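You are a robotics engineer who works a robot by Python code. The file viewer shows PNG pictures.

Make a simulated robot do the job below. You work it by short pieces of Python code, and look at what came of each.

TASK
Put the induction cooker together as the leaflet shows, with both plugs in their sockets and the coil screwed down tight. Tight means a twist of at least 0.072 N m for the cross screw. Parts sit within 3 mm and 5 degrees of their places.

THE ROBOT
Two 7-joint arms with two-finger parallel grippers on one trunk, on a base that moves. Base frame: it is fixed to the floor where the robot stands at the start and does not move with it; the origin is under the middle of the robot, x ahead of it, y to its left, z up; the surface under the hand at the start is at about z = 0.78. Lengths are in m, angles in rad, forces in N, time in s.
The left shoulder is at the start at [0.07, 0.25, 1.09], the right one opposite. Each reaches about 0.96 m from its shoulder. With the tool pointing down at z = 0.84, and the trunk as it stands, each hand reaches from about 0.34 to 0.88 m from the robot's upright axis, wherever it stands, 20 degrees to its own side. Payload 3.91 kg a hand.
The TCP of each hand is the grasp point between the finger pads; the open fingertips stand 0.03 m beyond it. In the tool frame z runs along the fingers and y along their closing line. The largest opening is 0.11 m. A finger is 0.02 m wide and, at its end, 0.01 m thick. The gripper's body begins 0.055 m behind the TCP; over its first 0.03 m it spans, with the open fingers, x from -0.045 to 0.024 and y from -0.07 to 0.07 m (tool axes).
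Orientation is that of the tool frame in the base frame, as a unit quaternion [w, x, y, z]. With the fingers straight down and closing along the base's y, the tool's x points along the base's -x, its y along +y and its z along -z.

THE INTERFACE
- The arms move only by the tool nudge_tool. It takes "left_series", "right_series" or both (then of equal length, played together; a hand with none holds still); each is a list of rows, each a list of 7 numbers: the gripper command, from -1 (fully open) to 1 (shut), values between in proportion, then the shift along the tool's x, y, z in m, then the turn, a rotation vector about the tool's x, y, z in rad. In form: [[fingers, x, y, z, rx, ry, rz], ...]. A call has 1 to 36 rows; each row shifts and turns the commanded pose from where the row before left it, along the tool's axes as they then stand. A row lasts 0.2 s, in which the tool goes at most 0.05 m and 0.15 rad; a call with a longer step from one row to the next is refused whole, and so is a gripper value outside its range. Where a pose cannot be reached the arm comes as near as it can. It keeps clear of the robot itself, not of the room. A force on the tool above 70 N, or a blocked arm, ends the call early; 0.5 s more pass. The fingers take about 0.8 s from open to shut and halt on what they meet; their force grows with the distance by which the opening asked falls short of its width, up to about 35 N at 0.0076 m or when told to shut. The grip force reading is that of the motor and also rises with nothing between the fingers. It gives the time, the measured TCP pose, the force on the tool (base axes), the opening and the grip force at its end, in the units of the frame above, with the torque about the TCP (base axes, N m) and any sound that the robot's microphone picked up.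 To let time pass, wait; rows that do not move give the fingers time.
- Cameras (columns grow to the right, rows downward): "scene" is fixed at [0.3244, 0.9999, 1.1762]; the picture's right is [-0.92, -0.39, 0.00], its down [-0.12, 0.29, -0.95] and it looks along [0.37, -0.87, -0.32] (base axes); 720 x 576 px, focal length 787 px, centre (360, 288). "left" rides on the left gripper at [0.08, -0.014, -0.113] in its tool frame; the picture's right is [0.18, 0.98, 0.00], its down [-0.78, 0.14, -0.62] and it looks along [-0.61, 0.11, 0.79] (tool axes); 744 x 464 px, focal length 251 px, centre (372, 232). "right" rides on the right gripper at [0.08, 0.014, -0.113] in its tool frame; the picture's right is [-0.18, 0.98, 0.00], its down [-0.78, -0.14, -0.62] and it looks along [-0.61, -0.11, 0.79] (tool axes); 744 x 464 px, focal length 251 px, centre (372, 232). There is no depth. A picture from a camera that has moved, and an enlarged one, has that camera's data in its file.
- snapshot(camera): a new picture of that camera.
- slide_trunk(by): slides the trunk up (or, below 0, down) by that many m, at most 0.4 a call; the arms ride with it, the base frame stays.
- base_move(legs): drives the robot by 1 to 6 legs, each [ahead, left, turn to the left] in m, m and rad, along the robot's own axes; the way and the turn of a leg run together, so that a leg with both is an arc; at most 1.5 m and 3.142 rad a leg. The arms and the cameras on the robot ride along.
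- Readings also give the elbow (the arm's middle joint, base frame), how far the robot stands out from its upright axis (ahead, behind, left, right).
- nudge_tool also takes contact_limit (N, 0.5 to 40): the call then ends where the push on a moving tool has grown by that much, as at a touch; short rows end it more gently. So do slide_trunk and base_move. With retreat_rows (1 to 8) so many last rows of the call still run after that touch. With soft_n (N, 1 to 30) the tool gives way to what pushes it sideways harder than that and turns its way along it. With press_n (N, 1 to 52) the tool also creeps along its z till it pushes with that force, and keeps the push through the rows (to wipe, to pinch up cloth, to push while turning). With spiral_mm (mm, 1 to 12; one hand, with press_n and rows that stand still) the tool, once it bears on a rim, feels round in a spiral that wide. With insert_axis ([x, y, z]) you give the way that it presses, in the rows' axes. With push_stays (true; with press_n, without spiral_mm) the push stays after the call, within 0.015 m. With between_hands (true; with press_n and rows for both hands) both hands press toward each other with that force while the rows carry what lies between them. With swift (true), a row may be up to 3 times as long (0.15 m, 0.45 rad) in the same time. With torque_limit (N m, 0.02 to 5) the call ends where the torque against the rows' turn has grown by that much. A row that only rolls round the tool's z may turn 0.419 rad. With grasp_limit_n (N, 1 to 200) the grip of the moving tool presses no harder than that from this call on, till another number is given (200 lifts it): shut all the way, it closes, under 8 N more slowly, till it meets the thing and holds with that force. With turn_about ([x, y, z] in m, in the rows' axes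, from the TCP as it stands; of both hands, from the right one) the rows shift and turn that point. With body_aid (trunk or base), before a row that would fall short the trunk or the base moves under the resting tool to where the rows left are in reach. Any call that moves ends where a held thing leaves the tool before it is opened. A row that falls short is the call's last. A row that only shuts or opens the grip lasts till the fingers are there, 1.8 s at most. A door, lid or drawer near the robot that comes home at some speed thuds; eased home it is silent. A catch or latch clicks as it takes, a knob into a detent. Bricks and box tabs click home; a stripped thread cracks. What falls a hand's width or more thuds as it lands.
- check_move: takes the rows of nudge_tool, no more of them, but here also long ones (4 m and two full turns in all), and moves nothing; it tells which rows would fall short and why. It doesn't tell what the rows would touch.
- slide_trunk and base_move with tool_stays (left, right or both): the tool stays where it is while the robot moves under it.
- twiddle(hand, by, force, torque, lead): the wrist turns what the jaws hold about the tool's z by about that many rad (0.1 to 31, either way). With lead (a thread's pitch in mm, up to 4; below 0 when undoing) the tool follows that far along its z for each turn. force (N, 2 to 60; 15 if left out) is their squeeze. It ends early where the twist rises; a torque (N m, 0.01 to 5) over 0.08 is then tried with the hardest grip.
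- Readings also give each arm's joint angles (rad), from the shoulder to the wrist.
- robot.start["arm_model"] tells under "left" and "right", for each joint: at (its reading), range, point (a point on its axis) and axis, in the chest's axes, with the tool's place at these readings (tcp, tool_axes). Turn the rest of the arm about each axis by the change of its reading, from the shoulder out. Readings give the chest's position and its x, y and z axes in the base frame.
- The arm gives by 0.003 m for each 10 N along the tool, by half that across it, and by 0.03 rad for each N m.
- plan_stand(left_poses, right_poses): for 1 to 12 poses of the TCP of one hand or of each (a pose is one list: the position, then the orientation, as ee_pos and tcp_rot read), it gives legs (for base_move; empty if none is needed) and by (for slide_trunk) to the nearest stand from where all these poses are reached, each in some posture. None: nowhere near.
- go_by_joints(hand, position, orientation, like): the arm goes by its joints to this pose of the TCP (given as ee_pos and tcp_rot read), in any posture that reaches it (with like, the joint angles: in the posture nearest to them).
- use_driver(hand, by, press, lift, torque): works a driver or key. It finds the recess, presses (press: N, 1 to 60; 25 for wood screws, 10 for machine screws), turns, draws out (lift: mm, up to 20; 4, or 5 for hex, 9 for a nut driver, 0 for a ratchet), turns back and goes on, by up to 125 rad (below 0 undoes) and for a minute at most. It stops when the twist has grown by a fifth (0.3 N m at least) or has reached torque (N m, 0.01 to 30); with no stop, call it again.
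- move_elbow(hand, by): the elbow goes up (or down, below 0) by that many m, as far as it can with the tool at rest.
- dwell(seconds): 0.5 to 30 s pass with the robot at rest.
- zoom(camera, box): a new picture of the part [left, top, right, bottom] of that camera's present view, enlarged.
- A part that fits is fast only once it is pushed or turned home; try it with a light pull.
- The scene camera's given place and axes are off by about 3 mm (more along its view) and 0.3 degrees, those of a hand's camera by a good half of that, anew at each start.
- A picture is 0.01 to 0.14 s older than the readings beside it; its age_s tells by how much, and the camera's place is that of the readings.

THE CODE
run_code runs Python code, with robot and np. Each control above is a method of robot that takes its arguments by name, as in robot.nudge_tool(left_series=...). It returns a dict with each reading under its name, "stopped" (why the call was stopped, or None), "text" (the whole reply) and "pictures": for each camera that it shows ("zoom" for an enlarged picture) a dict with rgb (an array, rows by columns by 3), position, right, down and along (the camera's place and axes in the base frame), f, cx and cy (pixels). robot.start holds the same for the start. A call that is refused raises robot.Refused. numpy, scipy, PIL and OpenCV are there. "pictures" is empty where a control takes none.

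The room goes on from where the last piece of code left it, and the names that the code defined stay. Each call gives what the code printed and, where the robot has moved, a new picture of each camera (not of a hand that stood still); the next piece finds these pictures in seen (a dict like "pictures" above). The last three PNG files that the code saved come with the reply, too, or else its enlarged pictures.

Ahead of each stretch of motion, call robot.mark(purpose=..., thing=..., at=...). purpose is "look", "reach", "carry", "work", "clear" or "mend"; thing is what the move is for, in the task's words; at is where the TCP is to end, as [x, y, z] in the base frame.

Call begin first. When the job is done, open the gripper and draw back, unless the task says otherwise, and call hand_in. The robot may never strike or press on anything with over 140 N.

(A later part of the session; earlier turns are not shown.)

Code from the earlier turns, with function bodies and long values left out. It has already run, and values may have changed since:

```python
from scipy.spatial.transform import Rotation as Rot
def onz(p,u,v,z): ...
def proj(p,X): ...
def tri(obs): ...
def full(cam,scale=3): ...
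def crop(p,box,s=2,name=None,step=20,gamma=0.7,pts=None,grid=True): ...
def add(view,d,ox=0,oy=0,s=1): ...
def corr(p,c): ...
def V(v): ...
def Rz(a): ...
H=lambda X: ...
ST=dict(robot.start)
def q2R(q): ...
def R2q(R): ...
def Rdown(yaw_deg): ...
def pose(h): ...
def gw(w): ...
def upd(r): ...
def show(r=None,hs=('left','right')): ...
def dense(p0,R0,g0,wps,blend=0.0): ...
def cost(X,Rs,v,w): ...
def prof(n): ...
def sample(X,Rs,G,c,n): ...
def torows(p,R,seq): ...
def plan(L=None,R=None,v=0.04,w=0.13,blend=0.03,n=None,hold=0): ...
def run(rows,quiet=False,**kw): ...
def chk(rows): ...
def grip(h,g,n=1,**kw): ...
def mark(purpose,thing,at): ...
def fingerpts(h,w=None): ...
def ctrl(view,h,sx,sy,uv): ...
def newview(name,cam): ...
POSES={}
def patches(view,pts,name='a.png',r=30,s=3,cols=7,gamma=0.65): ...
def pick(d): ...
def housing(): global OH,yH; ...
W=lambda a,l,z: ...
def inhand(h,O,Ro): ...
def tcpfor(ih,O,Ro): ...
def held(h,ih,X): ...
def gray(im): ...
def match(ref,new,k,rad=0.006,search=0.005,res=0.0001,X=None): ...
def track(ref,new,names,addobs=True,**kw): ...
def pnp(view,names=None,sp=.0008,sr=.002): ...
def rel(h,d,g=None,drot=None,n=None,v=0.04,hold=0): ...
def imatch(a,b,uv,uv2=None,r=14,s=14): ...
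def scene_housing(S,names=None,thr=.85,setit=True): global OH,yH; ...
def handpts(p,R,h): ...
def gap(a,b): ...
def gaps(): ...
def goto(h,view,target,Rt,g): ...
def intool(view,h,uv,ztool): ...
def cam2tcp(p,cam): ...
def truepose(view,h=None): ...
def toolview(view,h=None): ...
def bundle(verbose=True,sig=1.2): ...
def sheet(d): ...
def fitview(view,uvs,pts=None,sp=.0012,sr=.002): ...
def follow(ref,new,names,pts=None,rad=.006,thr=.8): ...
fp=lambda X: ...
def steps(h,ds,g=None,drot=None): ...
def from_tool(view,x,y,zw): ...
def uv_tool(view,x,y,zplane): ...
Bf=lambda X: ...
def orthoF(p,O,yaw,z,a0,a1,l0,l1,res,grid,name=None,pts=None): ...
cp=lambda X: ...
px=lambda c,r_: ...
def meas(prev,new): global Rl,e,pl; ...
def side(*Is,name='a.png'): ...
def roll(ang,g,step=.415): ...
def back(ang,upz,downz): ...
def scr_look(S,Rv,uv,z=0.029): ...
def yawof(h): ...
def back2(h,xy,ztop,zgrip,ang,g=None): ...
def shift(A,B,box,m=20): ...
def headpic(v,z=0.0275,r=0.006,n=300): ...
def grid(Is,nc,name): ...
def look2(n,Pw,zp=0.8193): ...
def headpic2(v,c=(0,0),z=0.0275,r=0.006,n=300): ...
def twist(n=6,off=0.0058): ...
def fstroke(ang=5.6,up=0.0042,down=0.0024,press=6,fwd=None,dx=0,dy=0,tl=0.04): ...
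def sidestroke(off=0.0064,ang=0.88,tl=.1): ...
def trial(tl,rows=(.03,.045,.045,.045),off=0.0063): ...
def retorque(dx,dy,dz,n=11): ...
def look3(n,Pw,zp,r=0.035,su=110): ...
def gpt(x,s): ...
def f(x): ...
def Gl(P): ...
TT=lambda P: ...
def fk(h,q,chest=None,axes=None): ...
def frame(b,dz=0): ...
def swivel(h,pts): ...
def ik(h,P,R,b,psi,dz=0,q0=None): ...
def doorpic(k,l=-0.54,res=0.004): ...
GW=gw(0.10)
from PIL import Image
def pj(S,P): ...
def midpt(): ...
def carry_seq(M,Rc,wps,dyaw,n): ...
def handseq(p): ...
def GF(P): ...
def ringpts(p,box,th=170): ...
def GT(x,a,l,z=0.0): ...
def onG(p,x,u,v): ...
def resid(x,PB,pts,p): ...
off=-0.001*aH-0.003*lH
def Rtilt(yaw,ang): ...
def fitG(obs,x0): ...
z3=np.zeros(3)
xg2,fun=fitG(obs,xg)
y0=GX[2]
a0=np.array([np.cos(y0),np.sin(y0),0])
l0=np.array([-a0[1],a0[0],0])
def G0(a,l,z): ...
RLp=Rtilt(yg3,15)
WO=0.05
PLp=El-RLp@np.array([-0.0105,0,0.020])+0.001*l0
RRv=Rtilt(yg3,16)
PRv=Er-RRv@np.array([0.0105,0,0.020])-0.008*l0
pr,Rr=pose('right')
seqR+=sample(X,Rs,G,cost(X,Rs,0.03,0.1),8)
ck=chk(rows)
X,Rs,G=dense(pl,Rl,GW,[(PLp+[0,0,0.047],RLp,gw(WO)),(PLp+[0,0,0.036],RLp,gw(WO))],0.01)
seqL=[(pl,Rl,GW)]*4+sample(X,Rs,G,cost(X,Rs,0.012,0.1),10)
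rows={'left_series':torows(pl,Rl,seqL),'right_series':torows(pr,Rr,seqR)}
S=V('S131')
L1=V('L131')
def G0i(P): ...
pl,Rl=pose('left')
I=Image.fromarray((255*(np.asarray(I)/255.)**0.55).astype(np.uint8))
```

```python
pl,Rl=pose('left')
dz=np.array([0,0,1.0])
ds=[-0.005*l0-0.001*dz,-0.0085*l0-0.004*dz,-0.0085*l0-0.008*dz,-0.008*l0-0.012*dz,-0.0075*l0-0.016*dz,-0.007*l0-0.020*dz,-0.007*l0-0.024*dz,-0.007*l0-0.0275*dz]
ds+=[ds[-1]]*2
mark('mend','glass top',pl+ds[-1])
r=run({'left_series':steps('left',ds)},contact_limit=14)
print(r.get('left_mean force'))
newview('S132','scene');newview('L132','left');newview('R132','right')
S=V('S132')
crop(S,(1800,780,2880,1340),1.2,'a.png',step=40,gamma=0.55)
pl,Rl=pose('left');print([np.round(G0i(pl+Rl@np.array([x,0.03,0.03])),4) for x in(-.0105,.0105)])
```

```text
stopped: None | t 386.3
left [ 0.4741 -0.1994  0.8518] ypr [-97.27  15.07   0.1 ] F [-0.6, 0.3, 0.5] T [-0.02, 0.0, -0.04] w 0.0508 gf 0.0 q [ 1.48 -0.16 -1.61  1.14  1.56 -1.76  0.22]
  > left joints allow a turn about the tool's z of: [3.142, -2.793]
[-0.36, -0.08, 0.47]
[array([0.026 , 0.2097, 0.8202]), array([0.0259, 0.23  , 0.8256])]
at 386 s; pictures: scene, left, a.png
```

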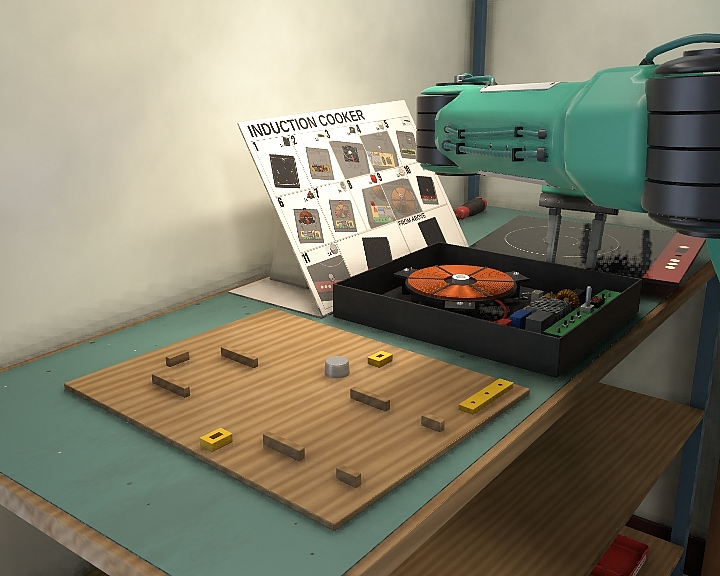

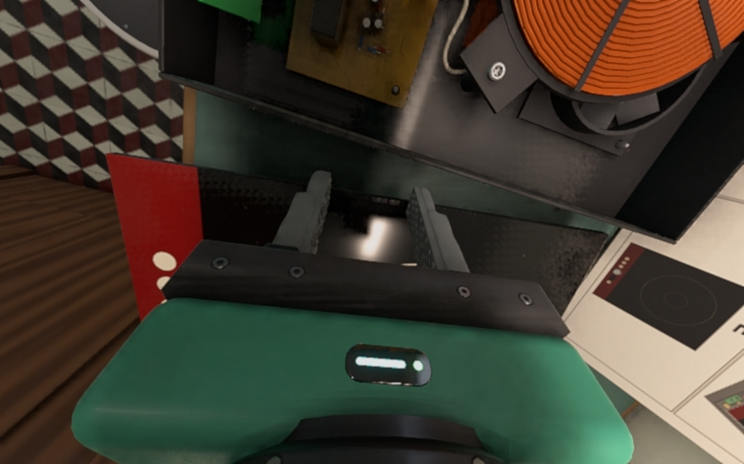

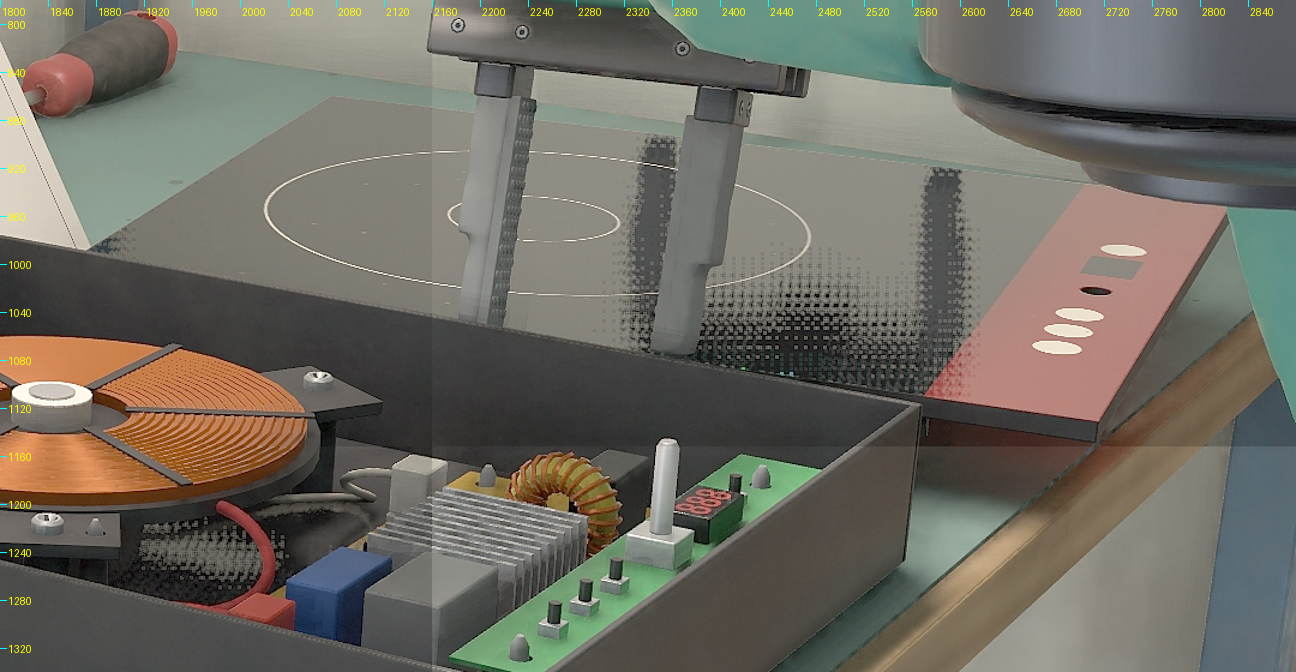

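```python
L2=V('L132');R2_=V('R132')
def rot_ortho(p,z,name,l0_=0.18,l1_=0.29):
    orthoF(p,G0(0,0,0),y0,z,-0.19,0.20,l0_,l1_,0.0003,0.01,name)
    I=Image.open(name).rotate(90,expand=True);I=Image.fromarray((255*(np.asarray(I)/255.)**0.55).astype(np.uint8));I.save(name)
rot_ortho(L2,0.8202,'a.png');rot_ortho(L2,0.8318,'b.png')
obs=[(S,(-.17,.14,0),(2715.5,1131),1,z3),(S,(-.17,.14,-.0066),(2713.5,1147.5),1,z3),(S,(.17,-.14,0),(2075,860.5),1,z3),
 (S,(-.1458,.07,0),(2681,1069.5),1,z3),(S,(-.1458,.05,0),(2690.5,1055),1,z3),(S,(-.1458,.03,0),(2699.5,1041.5),1,z3),(S,(-.1458,0,0),(2713,1022),1,z3)]
xg3,fun=fitG(obs,xg2);print(xg3[:3],np.degrees(xg3[3:]),np.round(fun,1))
for n,(a,l) in dict(FL=(-.17,.14),BL=(.17,.14),FR=(-.17,-.14),BR=(.17,-.14)).items():
    P=GT(xg3,a,l);print(n,np.round(P,4),'G0',np.round(GF(P),4))
Image.fromarray(np.asarray(R2_['rgb'])).resize((1116,696)).save('c.png')
```

```text
[ 0.4675 -0.3303  0.8223] [-7.4727  0.1742 -0.7501] [ 0.2 -0.3  0.   0.5  0.   0.  -0.2 -0.5 -0.2  0.1  0.1  0.1  0.1  0. ]
FL [ 0.3171 -0.1694  0.821 ] G0 [-0.165   0.2181]
BL [ 0.6542 -0.2136  0.8199] G0 [0.175  0.2188]
FR [ 0.2807 -0.447   0.8246] G0 [-0.1645 -0.0619]
BR [ 0.6178 -0.4912  0.8236] G0 [ 0.1755 -0.0612]
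at 386 s; pictures: a.png, b.png, c.png
```

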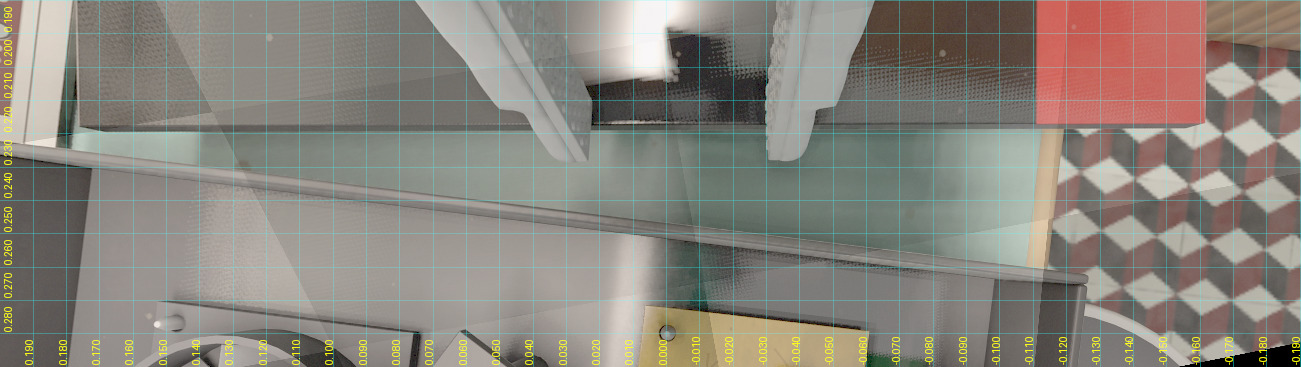

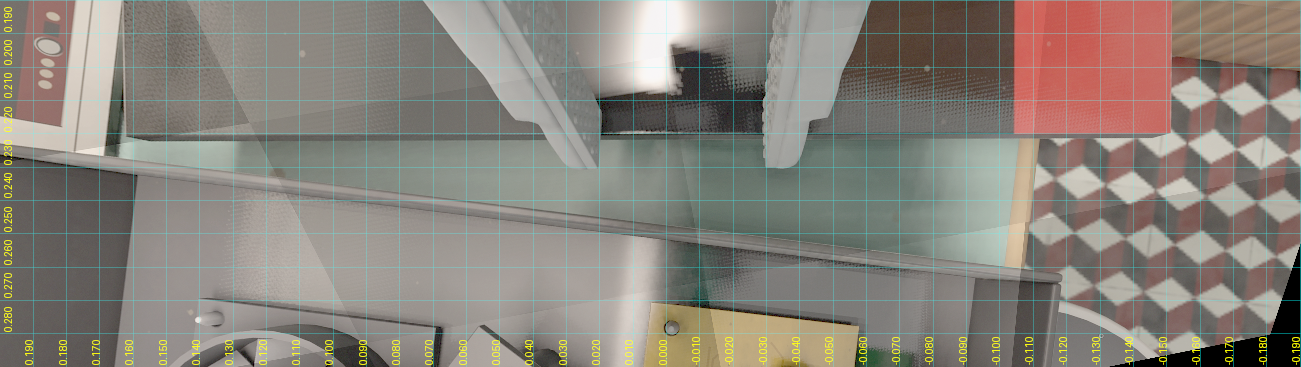

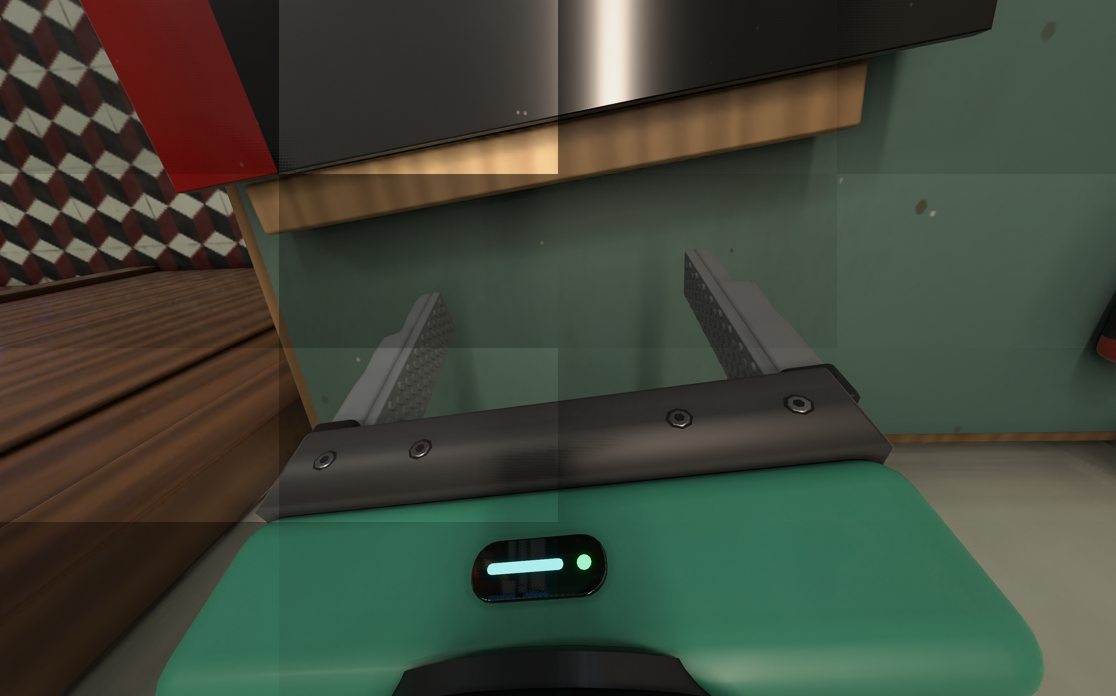

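```python
pl,Rl=pose('left')
ds=[0.004*l0+0.001*dz,0.0085*l0+0.0015*dz,0.010*l0+0.001*dz,0.010*l0-0.003*dz,0.010*l0-0.0075*dz,0.0098*l0-0.012*dz,0.0095*l0-0.0165*dz,0.0092*l0-0.0205*dz]
ds+=[ds[-1]]*2
mark('mend','glass top',pl+ds[-1])
r=run({'left_series':steps('left',ds)},contact_limit=8)
print(r.get('left_mean force'))
newview('S133','scene');newview('L133','left');newview('R133','right')
S=V('S133')
crop(S,(1800,780,2880,1340),1.2,'a.png',step=40,gamma=0.55)
pl,Rl=pose('left');print([np.round(G0i(pl+Rl@np.array([x,0.03,0.03])),4) for x in(-.0105,.0105)])
crop(V('R133'),(300,0,2800,800),0.5,'b.png',step=200,gamma=0.5)
```

```text
stopped: None | t 388.5
left [ 0.4727 -0.1878  0.831 ] ypr [-97.27  15.07   0.1 ] F [1.3, 2.7, 0.1] T [0.05, -0.03, -0.09] w 0.051 gf 0.0 q [ 1.45 -0.14 -1.63  1.18  1.53 -1.74  0.23]
  > left joints allow a turn about the tool's z of: [3.142, -2.793]
[1.62, 2.94, 0.42]
[array([0.023 , 0.221 , 0.7994]), array([0.0229, 0.2413, 0.8048])]
at 389 s; pictures: scene, left, a.png, b.png
```

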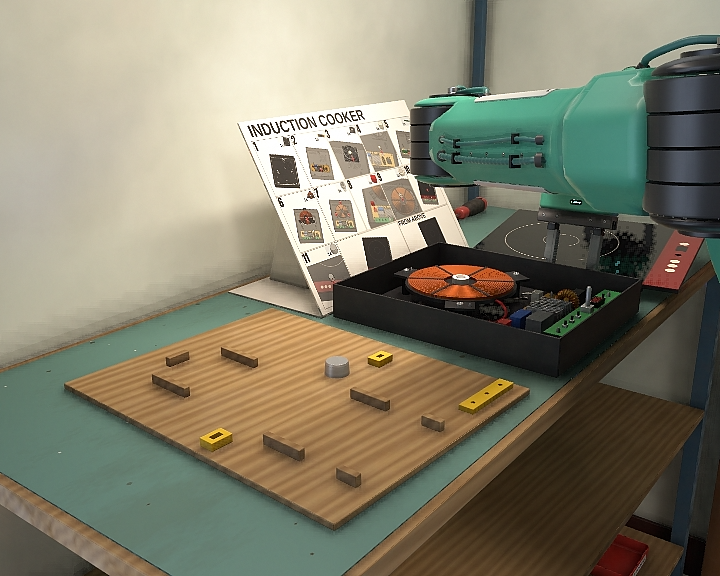

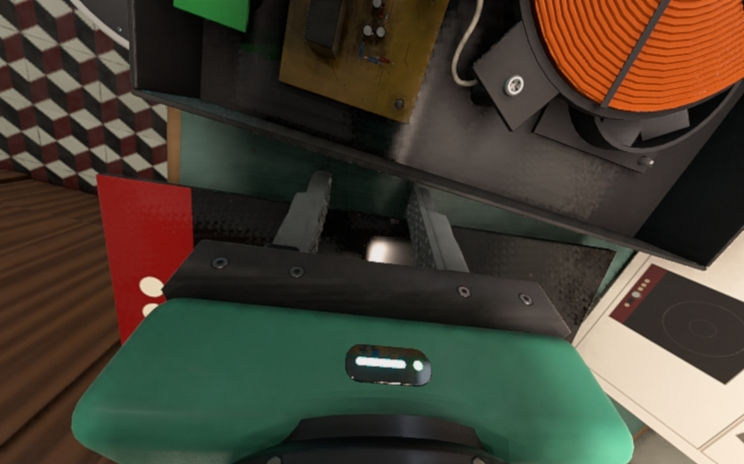

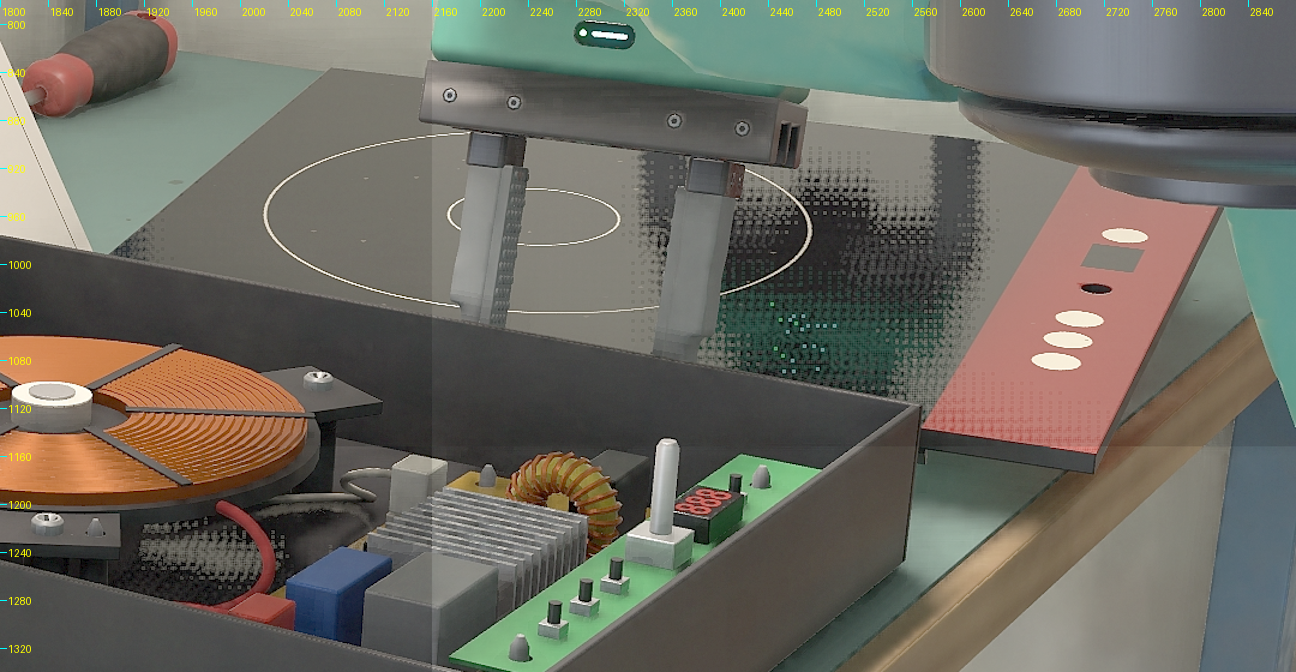

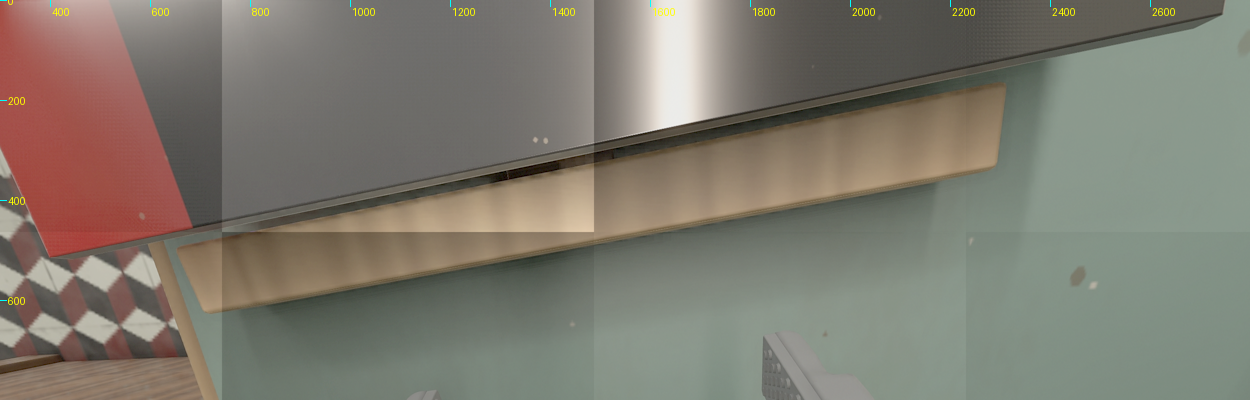

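```python
pl,Rl=pose('left')
ds=[-s*l0+(0.0035*s/0.035)*dz for s in(0.002,0.0055,0.0095,0.0135,0.018,0.0225,0.027,0.031,0.035)]
ds+=[-0.0385*l0+0.006*dz,-0.042*l0+0.0085*dz,-0.0455*l0+0.011*dz,-0.048*l0+0.013*dz,-0.0495*l0+0.0145*dz]
mark('mend','glass top',pl+ds[-1])
r=run({'left_series':steps('left',ds+[ds[-1]]*2)},contact_limit=14)
print(r.get('left_mean force'))
newview('S134','scene');newview('L134','left');newview('R134','right')
S=V('S134')
crop(S,(1800,780,2880,1340),1.2,'a.png',step=40,gamma=0.55)
pl,Rl=pose('left');print([np.round(G0i(pl+Rl@np.array([x,0.03,0.03])),4) for x in(-.0105,.0105)])
crop(V('R134'),(200,0,2976,900),0.46,'b.png',step=200,gamma=0.5)
```

```text
stopped: None | t 391.9
left [ 0.467  -0.239   0.8444] ypr [-97.15  15.21  -0.22] F [-0.2, 2.7, -0.7] T [0.07, 0.0, 0.11] w 0.0512 gf 0.1 q [ 1.47 -0.29 -1.62  0.91  1.54 -1.75  0.12]
  > left joints allow a turn about the tool's z of: [2.967, -2.793]
[0.37, 2.36, -0.6]
[array([0.024 , 0.1697, 0.8126]), array([0.0238, 0.19  , 0.8181])]
at 392 s; pictures: scene, left, a.png, b.png
```

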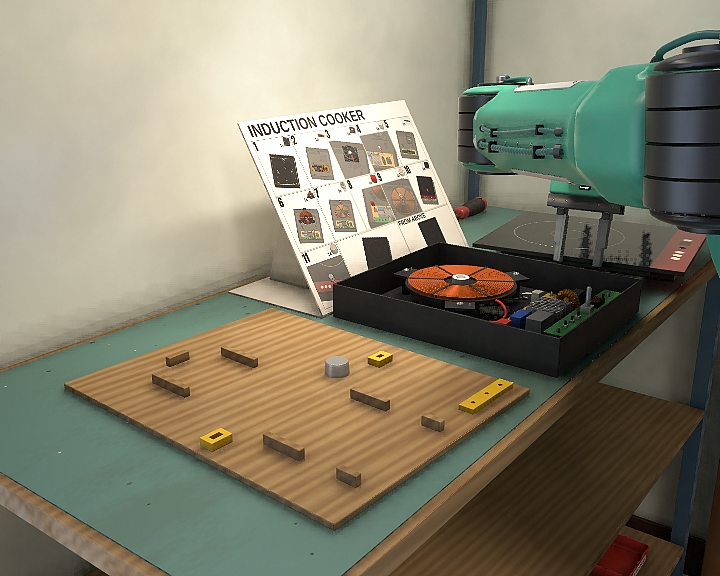

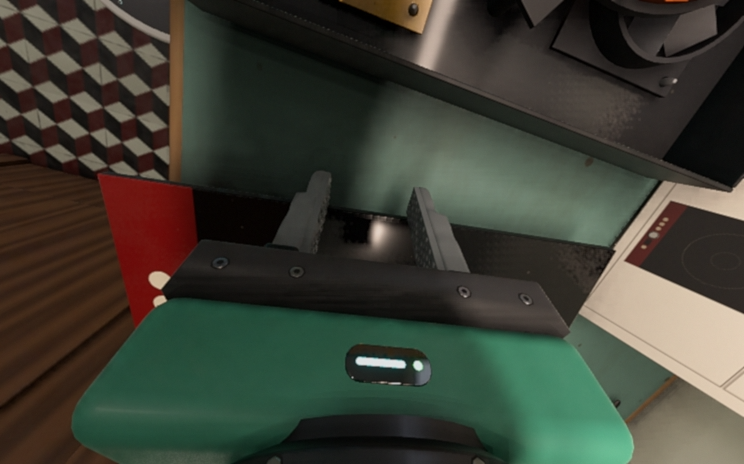

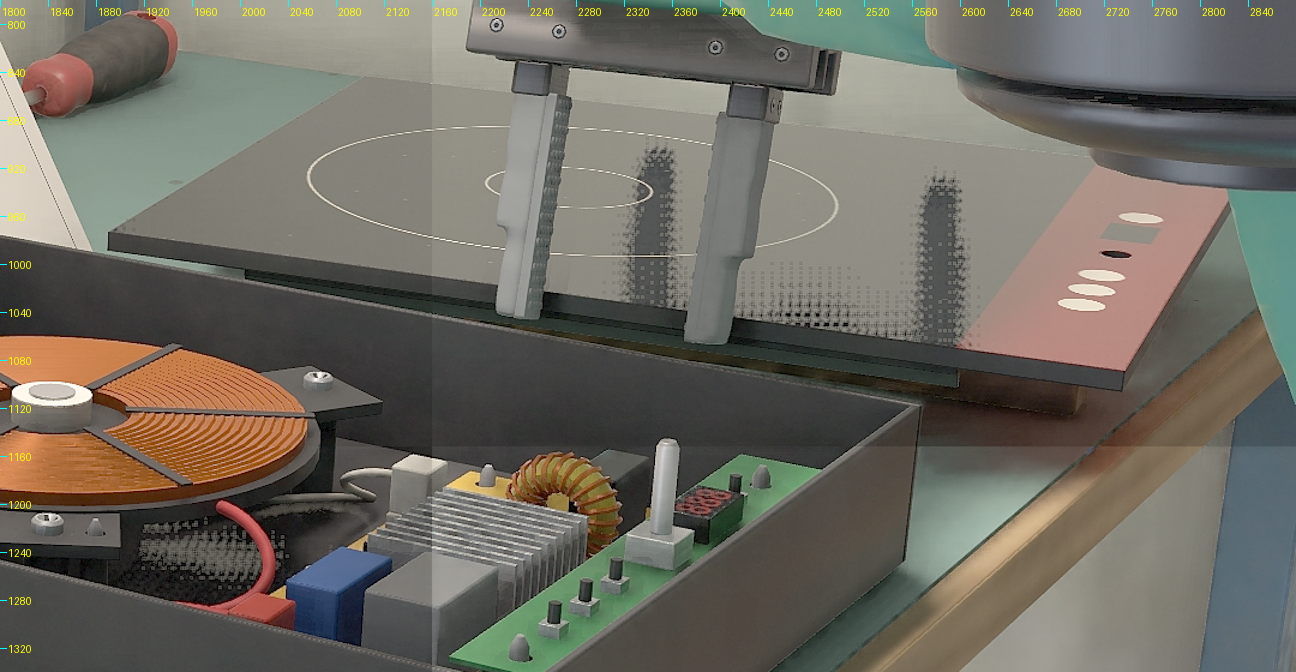

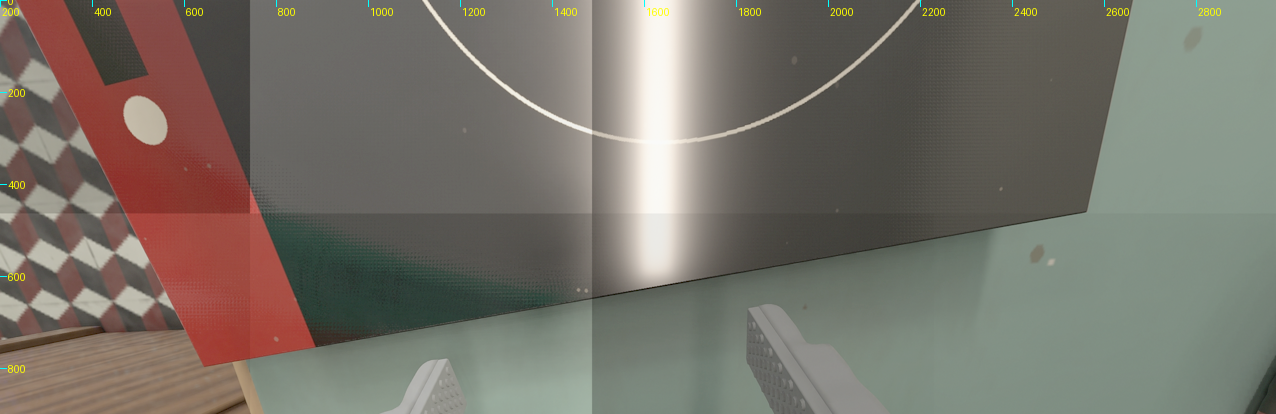

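```python
L4=V('L134');R4=V('R134')
obs=[(S,(-.17,.14,0),(2737.5,1090),1,z3),(S,(-.17,.14,-.0066),(2735,1105.5),1,z3),(S,(.17,.14,0),(1891,973),1,z3),(S,(.17,.14,-.0066),(1890,988),1,z3),(S,(.17,-.14,0),(2103,843),1,z3),
 (S,(-.1458,.07,0),(2701.5,1034),1,z3),(S,(-.1458,.05,0),(2709.5,1021.5),1,z3),(S,(-.1458,.03,0),(2718,1009.5),1,z3),(S,(-.1458,0,0),(2730,992),1,z3),
 (R4,(-.17,-.14,0),(643,797),.3,off),(R4,(.17,-.14,0),(2562,460),.3,off)]
xg4,fun=fitG(obs,xg3);print(xg4[:3],np.degrees(xg4[3:]),np.round(fun,1))
for n,(a,l) in dict(FL=(-.17,.14),BL=(.17,.14),FR=(-.17,-.14),BR=(.17,-.14)).items():
    P=GT(xg4,a,l);print(n,np.round(P,4),'G0',np.round(GF(P),4))
for u,v in((643,797),(2562,460)):print('R',np.round(G0i(onz(R4,u,v,0.822)),4))
rot_ortho(L4,0.822,'a.png',0.13,0.24)
crop(L4,(340,640,540,840),4,'b.png',gamma=0.5);crop(L4,(2330,900,2530,1100),4,'c.png',gamma=0.45)
```

```text
[ 0.4628 -0.3811  0.822 ] [-6.9583 -0.0357  0.0993] [ 0.8 -0.8  1.1  0.5 -2.2 -0.2 -1.8 -0.2 -0.6  0.1 -0.2  0.1  0.2  0.3 -0.1  0.3 -0.3  0.4 -2.9  1.8 -0.1  0.8]
FL [ 0.311  -0.2216  0.8221] G0 [-0.1642  0.1655]
BL [ 0.6485 -0.2628  0.8223] G0 [0.1758 0.1693]
FR [ 0.2771 -0.4995  0.8216] G0 [-0.1611 -0.1144]
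BR [ 0.6146 -0.5407  0.8219] G0 [ 0.1789 -0.1107]
R [-0.1583 -0.1136  0.822 ]
R [ 0.1787 -0.1103  0.822 ]
at 392 s; pictures: a.png, b.png, c.png
```

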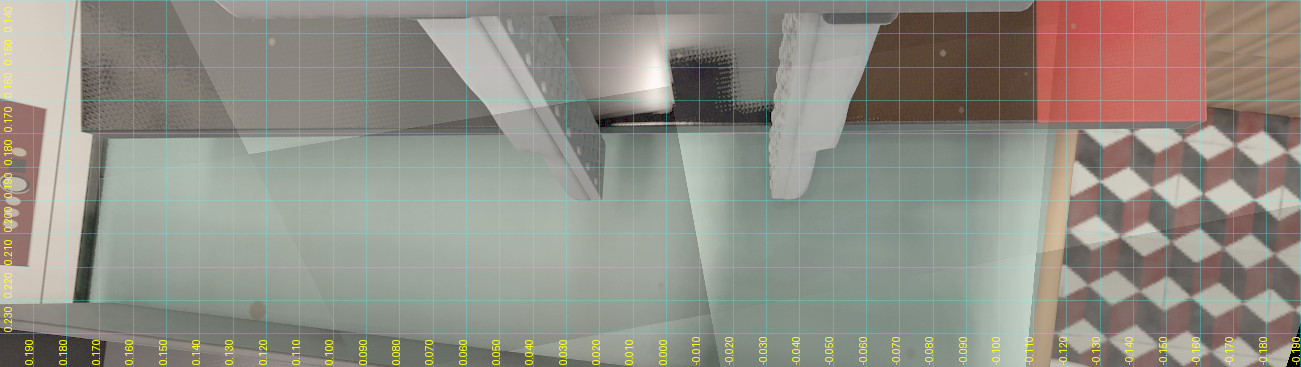

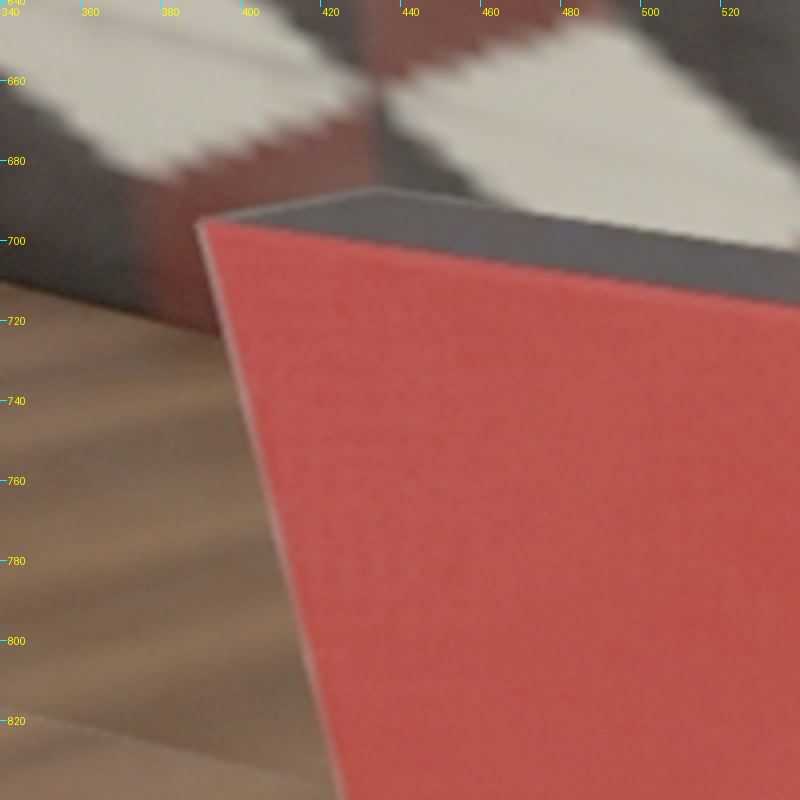

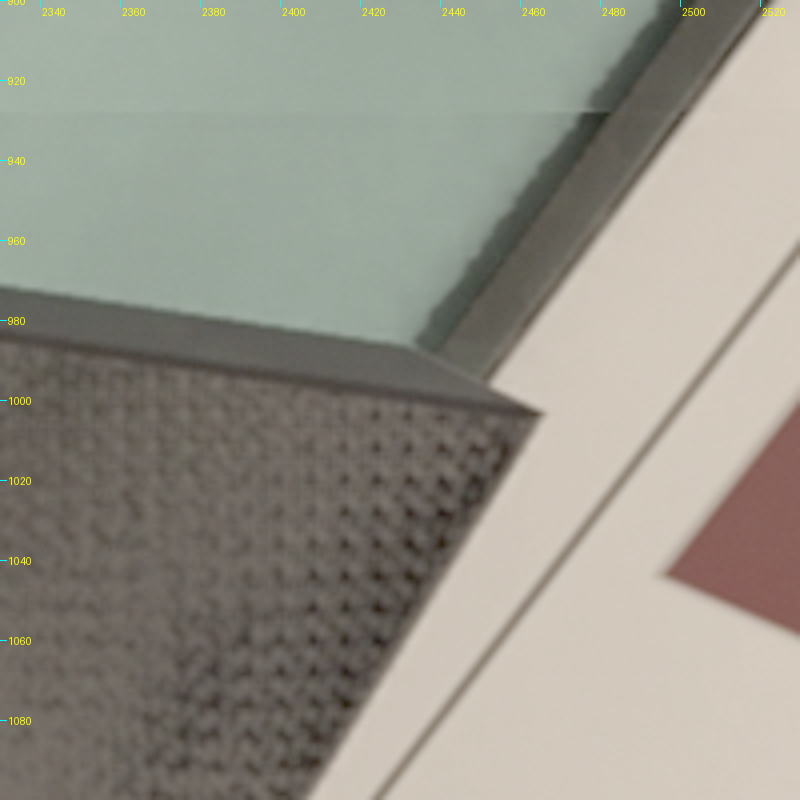

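```python
ygl=-7.0;ag4=np.array([np.cos(np.radians(ygl)),np.sin(np.radians(ygl)),0]);lg4=np.array([-ag4[1],ag4[0],0])
Cg=G0(0.008,0.0275,0.8154)
RLv=Rtilt(ygl,-17);RRv=Rtilt(ygl,17)
cL=np.array([-0.0105,0,0.0195]);cR=np.array([0.0105,0,0.0195])
PLv=Cg+lg4*(0.14+0.003)-RLv@cL
PRv=Cg-lg4*(0.14+0.004)-RRv@cR
pl,Rl=pose('left');pr,Rr=pose('right')
tip=np.array([-0.0105,0,0.03])
t0=pl+Rl@tip;t1=PLv+RLv@tip
n=9;seqL=[]
for s in prof(n):
    Rk=Rl@Rot.from_rotvec(s*Rot.from_matrix(Rl.T@RLv).as_rotvec()).as_matrix()
    t=t0+(t1-t0)*s+lg4*0.008*np.sin(np.pi*s)**0.7
    seqL.append((t-Rk@tip,Rk,gw(WO)+(GW-gw(WO))*min(1,max(0,(s-0.1)*1.4))))
X,Rs,G=dense(pr,Rr,GW,[(PRv-RRv[:,2]*0.025-0.001*lg4,RRv,GW),(PRv,RRv,GW)],0.015)
seqR=sample(X,Rs,G,cost(X,Rs,0.012,0.1),n)
for (p,R,g),(q,Q,_) in zip(seqL,seqR):print(np.round(G0i(p+R@tip),4),round(g,2),np.round(G0i(q+Q@np.array([0.0105,0,0.03])),4))
rows={'left_series':torows(pl,Rl,seqL),'right_series':torows(pr,Rr,seqR)}
ck=chk(rows);assert 'every row is in reach' in ck['text']
mark('mend','glass top',PLv)
r=run(rows)
print('elbow',np.round(TT(ST['right_elbow']),3))
newview('S135','scene');newview('L135','left');newview('R135','right')
S=V('S135')
crop(S,(1800,780,2880,1340),1.2,'a.png',step=40,gamma=0.55)
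pl,Rl=pose('left');pr,Rr=pose('right')
print(np.round(G0i(pl+Rl@cL),4),np.round(G0i(pr+Rr@cR),4))
```

```text
[-0.0051  0.1721  0.8122] 0.09 [ 0.0057 -0.1198  0.8464]
[-0.0035  0.1746  0.8112] -0.04 [ 0.007  -0.1204  0.8408]
[-0.0019  0.176   0.8103] -0.2 [ 0.0079 -0.1204  0.8351]
[-0.0003  0.1765  0.8093] -0.37 [ 0.0087 -0.1199  0.8293]
[0.0013 0.176  0.8084] -0.53 [ 0.0092 -0.1191  0.8234]
[0.003  0.1746 0.8074] -0.7 [ 0.0095 -0.1177  0.8176]
[0.0046 0.1723 0.8065] -0.82 [ 0.0095 -0.1157  0.8119]
[0.0059 0.1698 0.8057] -0.82 [ 0.0095 -0.1142  0.8076]
[0.0066 0.1674 0.8054] -0.82 [ 0.0094 -0.1134  0.8054]
check: 9 rows; every row is in reach
stopped: None | t 394.2
left [ 0.4813 -0.2275  0.8325] ypr [-96.92 -17.1    0.22] F [-0.3, 0.2, 0.1] T [-0.01, 0.03, 0.01] w 0.0999 gf 0.2 q [ 1.4   0.05 -1.56  1.44  1.3  -1.26  0.32]
right [ 0.4421 -0.5434  0.832 ] ypr [-96.86  17.04   0.2 ] F [-0.1, -0.6, -0.1] T [0.02, -0.04, 0.0] w 0.1006 gf 0.1 q [ 1.32  0.69 -1.23  0.76 -1.57  1.68 -2.  ]
  > left joints allow a turn about the tool's z of: [3.316, -3.142]
  > right joints allow a turn about the tool's z of: [4.887, -0.873]
elbow [ 0.222 -0.338  1.028]
[0.007  0.1692 0.8169] [ 0.0095 -0.1176  0.8164]
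at 394 s; pictures: scene, right, left, a.png
```

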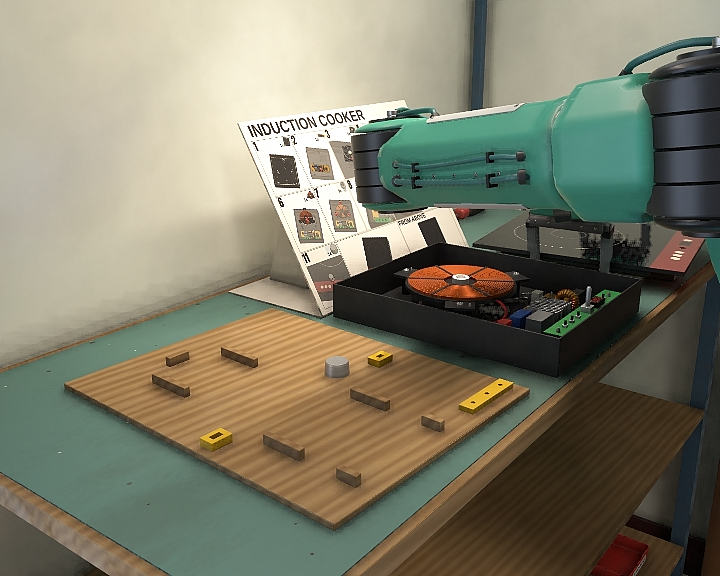

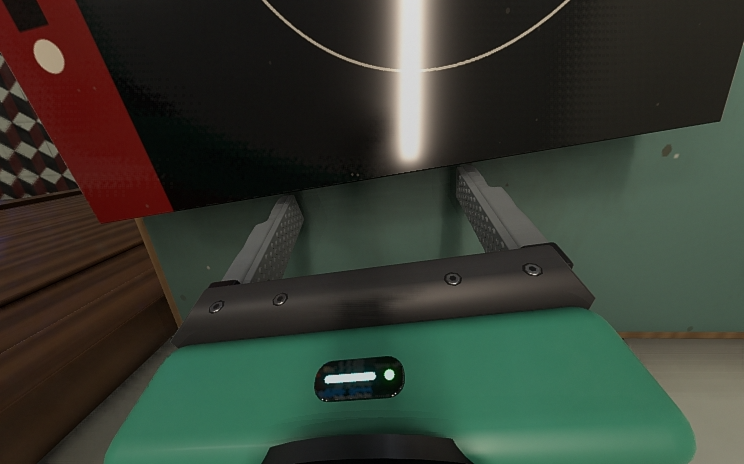

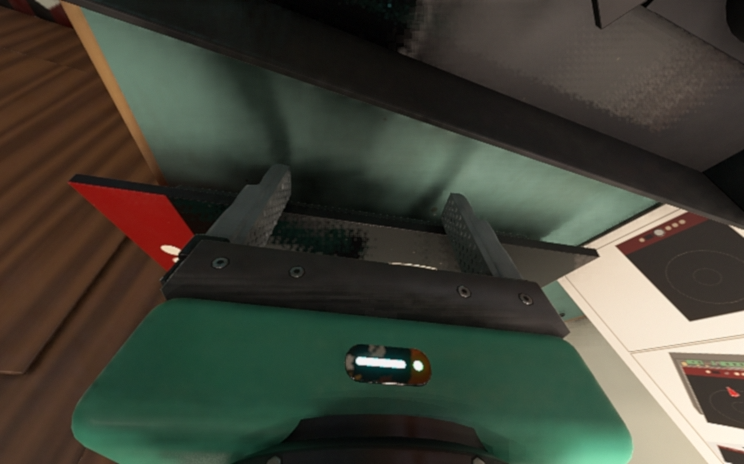

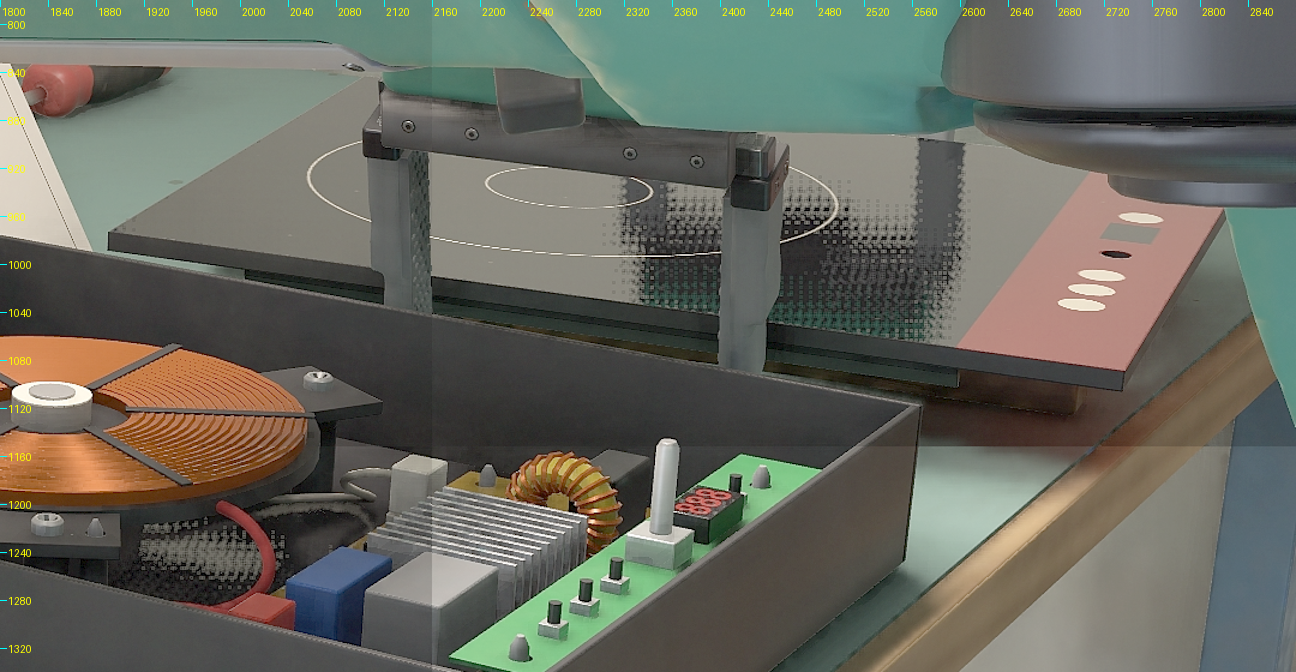

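```python
L5=V('L135');R5=V('R135')
def sheet(items,name,s=3,half=50,gamma=0.5):
    ims=[crop(p,(u-half,v-half,u+half,v+half),s,None,step=20,gamma=gamma) for p,u,v in items]
    Wd=sum(i.size[0] for i in ims);I=Image.new('RGB',(Wd,ims[0].size[1]));x=0
    for i in ims:I.paste(i,(x,0));x+=i.size[0]
    I.save(name)
sheet([(L5,300,720),(L5,2380,1010),(R5,410,880),(R5,2880,490)],'a.png',s=3.3)
```

```text
at 394 s; pictures: a.png
```

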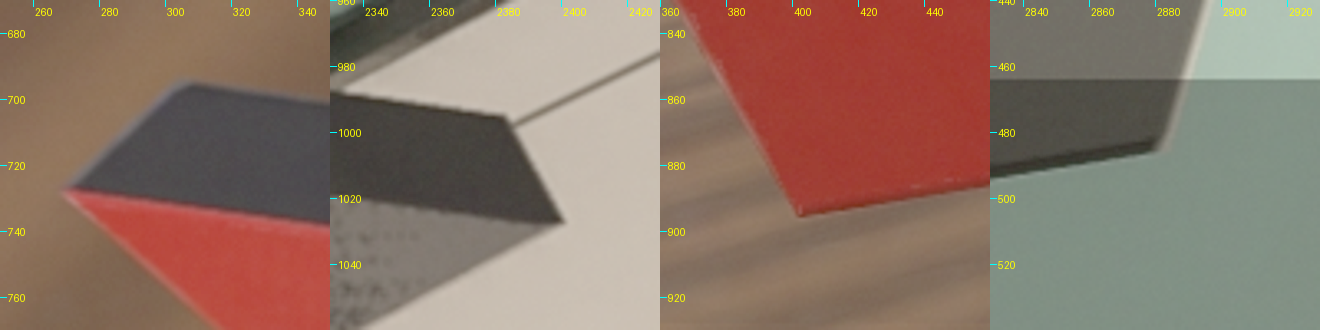

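```python
def edge_in_tool(view,h,uv1,uv2,Lg=0.3395):
    "both corners, taken to lie level; returns corners in base frame and in tool frame"
    p=V(view);P,R=POSES[view][h]
    def ln(z):return np.linalg.norm(onz(p,*uv1,z)-onz(p,*uv2,z))-Lg
    from scipy.optimize import brentq
    z=brentq(ln,P[2]-0.08,P[2]+0.03);A=onz(p,*uv1,z);B=onz(p,*uv2,z)
    return A,B,R.T@(A-P),R.T@(B-P)
for nm,args in dict(Ltop=('L135','left',(268.5,728),(2401.5,1028)),Lbot=('L135','left',(305,694),(2383.5,995)),Rtop=('R135','right',(402,895.5),(2883,485.5))).items():
    A,B,a_,b_=edge_in_tool(*args);print(nm,np.round(G0i(A),4),np.round(G0i(B),4),'tool',np.round(a_,4),np.round(b_,4))
```

```text
Ltop [-0.1618  0.1657  0.8214] [0.1777 0.1697 0.8214] tool [-0.0133 -0.1688  0.015 ] [-0.0132  0.1707  0.0163]
Lbot [-0.1617  0.1658  0.8145] [0.1778 0.1696 0.8145] tool [-0.0112 -0.1687  0.0216] [-0.0113  0.1708  0.023 ]
Rtop [-0.1598 -0.1152  0.8212] [ 0.1797 -0.112   0.8212] tool [ 0.0163 -0.1692  0.0157] [0.0151 0.1703 0.0165]
at 394 s; pictures: none, as the robot has not moved
```

```python
pl,Rl=pose('left');pr,Rr=pose('right')
dl=[-0.0003*lg4-0.001*dz,-0.0012*lg4-0.002*dz,-0.003*lg4-0.002*dz,-0.005*lg4-0.002*dz,-0.0065*lg4-0.002*dz]
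dr=[0.0015*lg4-0.001*dz,0.0037*lg4-0.002*dz,0.0055*lg4-0.002*dz,0.0075*lg4-0.002*dz,0.009*lg4-0.002*dz]
mark('mend','glass top',pl+dl[-1])
r=run({'left_series':steps('left',dl+[dl[-1]]*3),'right_series':steps('right',dr+[dr[-1]]*3)})
def frc(r):
    for h in('left','right'):
        F=np.array(r.get(h+'_mean force',r[h+'_force']));T=np.array(r[h+'_torque'])
        y=np.radians(yawof(h)+90) if abs(yawof(h))>4 else yawof(h)+np.pi/2
        M_=Rz(y).T
        print(h,'F(a,l,z)',np.round(M_@F,1),'T(a,l,z)',np.round(M_@T,2))
frc(r)
pl,Rl=pose('left');pr,Rr=pose('right')
print(np.round(G0i(pl+Rl@cL),4),np.round(G0i(pr+Rr@cR),4))
```

```text
stopped: None | t 395.9
left [ 0.4827 -0.2292  0.8296] ypr [-97.07 -16.86   0.15] F [0.8, 6.7, 1.4] T [0.07, 0.04, -0.05] w 0.1 gf 0.2 q [ 1.39  0.04 -1.56  1.42  1.3  -1.26  0.31]
right [ 0.4426 -0.5366  0.8284] ypr [-97.02  16.72   0.2 ] F [-0.2, -8.2, -0.8] T [-0.17, 0.04, -0.01] w 0.1006 gf 0.1 q [ 1.31  0.7  -1.23  0.82 -1.57  1.67 -1.96]
  > left joints allow a turn about the tool's z of: [3.316, -3.142]
  > right joints allow a turn about the tool's z of: [4.887, -0.873]
left F(a,l,z) [-0.   6.7  1.2] T(a,l,z) [ 0.06  0.05 -0.05]
right F(a,l,z) [ 0.8 -8.6 -1.2] T(a,l,z) [-0.17  0.02 -0.01]
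[0.0085 0.1678 0.814 ] [ 0.0091 -0.1108  0.8127]
at 396 s; pictures: scene, right, left
```

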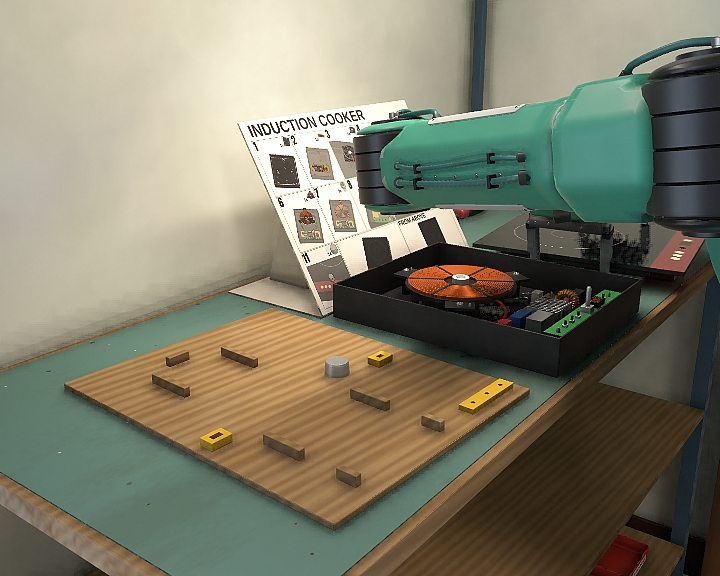

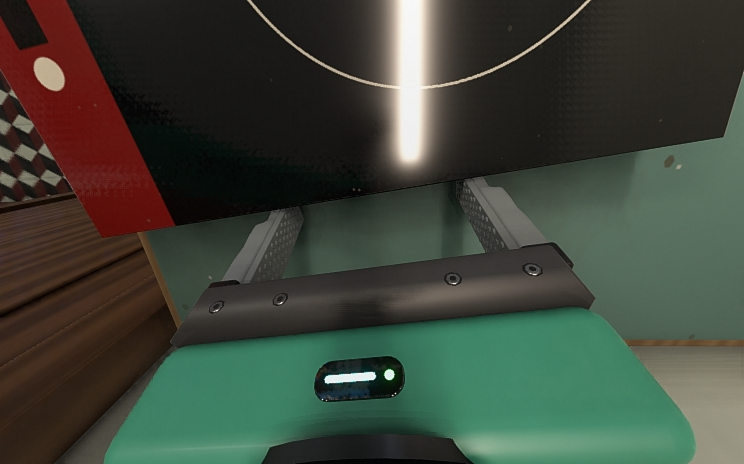

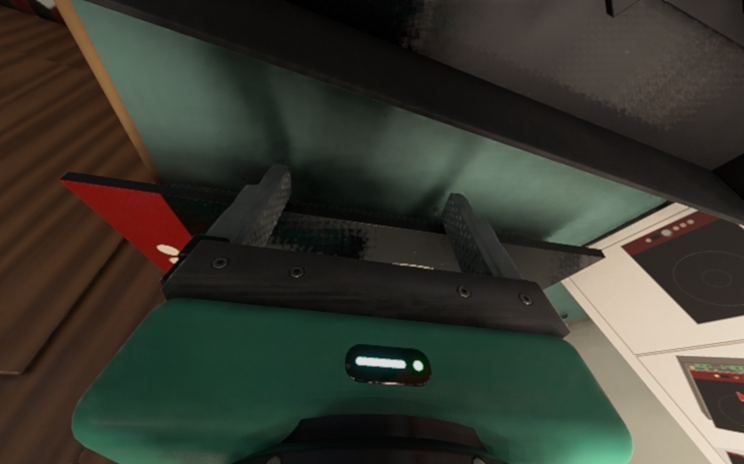

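```python
pl,Rl=pose('left');pr,Rr=pose('right')
RcL=Rtilt(-6.92,-17.05);RcR=Rtilt(-6.9,17.04)   # commanded orientations
def crow(Rc,ds,g=GW):
    rows=[];p=np.zeros(3)
    for d in ds:
        rows.append([g]+[float(x) for x in Rc.T@(np.array(d)-p)]+[0.,0.,0.]);p=np.array(d)
    return rows
ss=[0.0015,0.004,0.007,0.009,0.009,0.009,0.009]
r=run({'left_series':crow(RcL,[-s*lg4 for s in ss]),'right_series':crow(RcR,[s*lg4 for s in ss])})
frc(r)
pl,Rl=pose('left');pr,Rr=pose('right')
print(np.round(G0i(pl+Rl@cL),4),np.round(G0i(pr+Rr@cR),4))
```

```text
stopped: None | t 397.4
left [ 0.4817 -0.2312  0.8291] ypr [-97.54 -15.64   0.05] F [3.5, 35.4, 1.5] T [0.51, -0.09, -0.36] w 0.1 gf 0.3 q [ 1.4   0.03 -1.56  1.4   1.31 -1.28  0.3 ]
right [ 0.4413 -0.5371  0.8301] ypr [-97.51  15.65   0.11] F [-2.2, -35.7, -1.2] T [-0.47, 0.1, 0.06] w 0.1006 gf 0.5 q [ 1.31  0.71 -1.23  0.84 -1.58  1.66 -1.94]
  > left joints allow a turn about the tool's z of: [3.316, -3.142]
  > right joints allow a turn about the tool's z of: [4.887, -1.047]
left F(a,l,z) [-0.7 36.3  2.4] T(a,l,z) [ 0.52 -0.02 -0.36]
right F(a,l,z) [  1.9 -34.4  -0.9] T(a,l,z) [-0.48  0.04  0.06]
[0.0077 0.166  0.8132] [ 0.008  -0.1118  0.8142]
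at 397 s; pictures: scene
```

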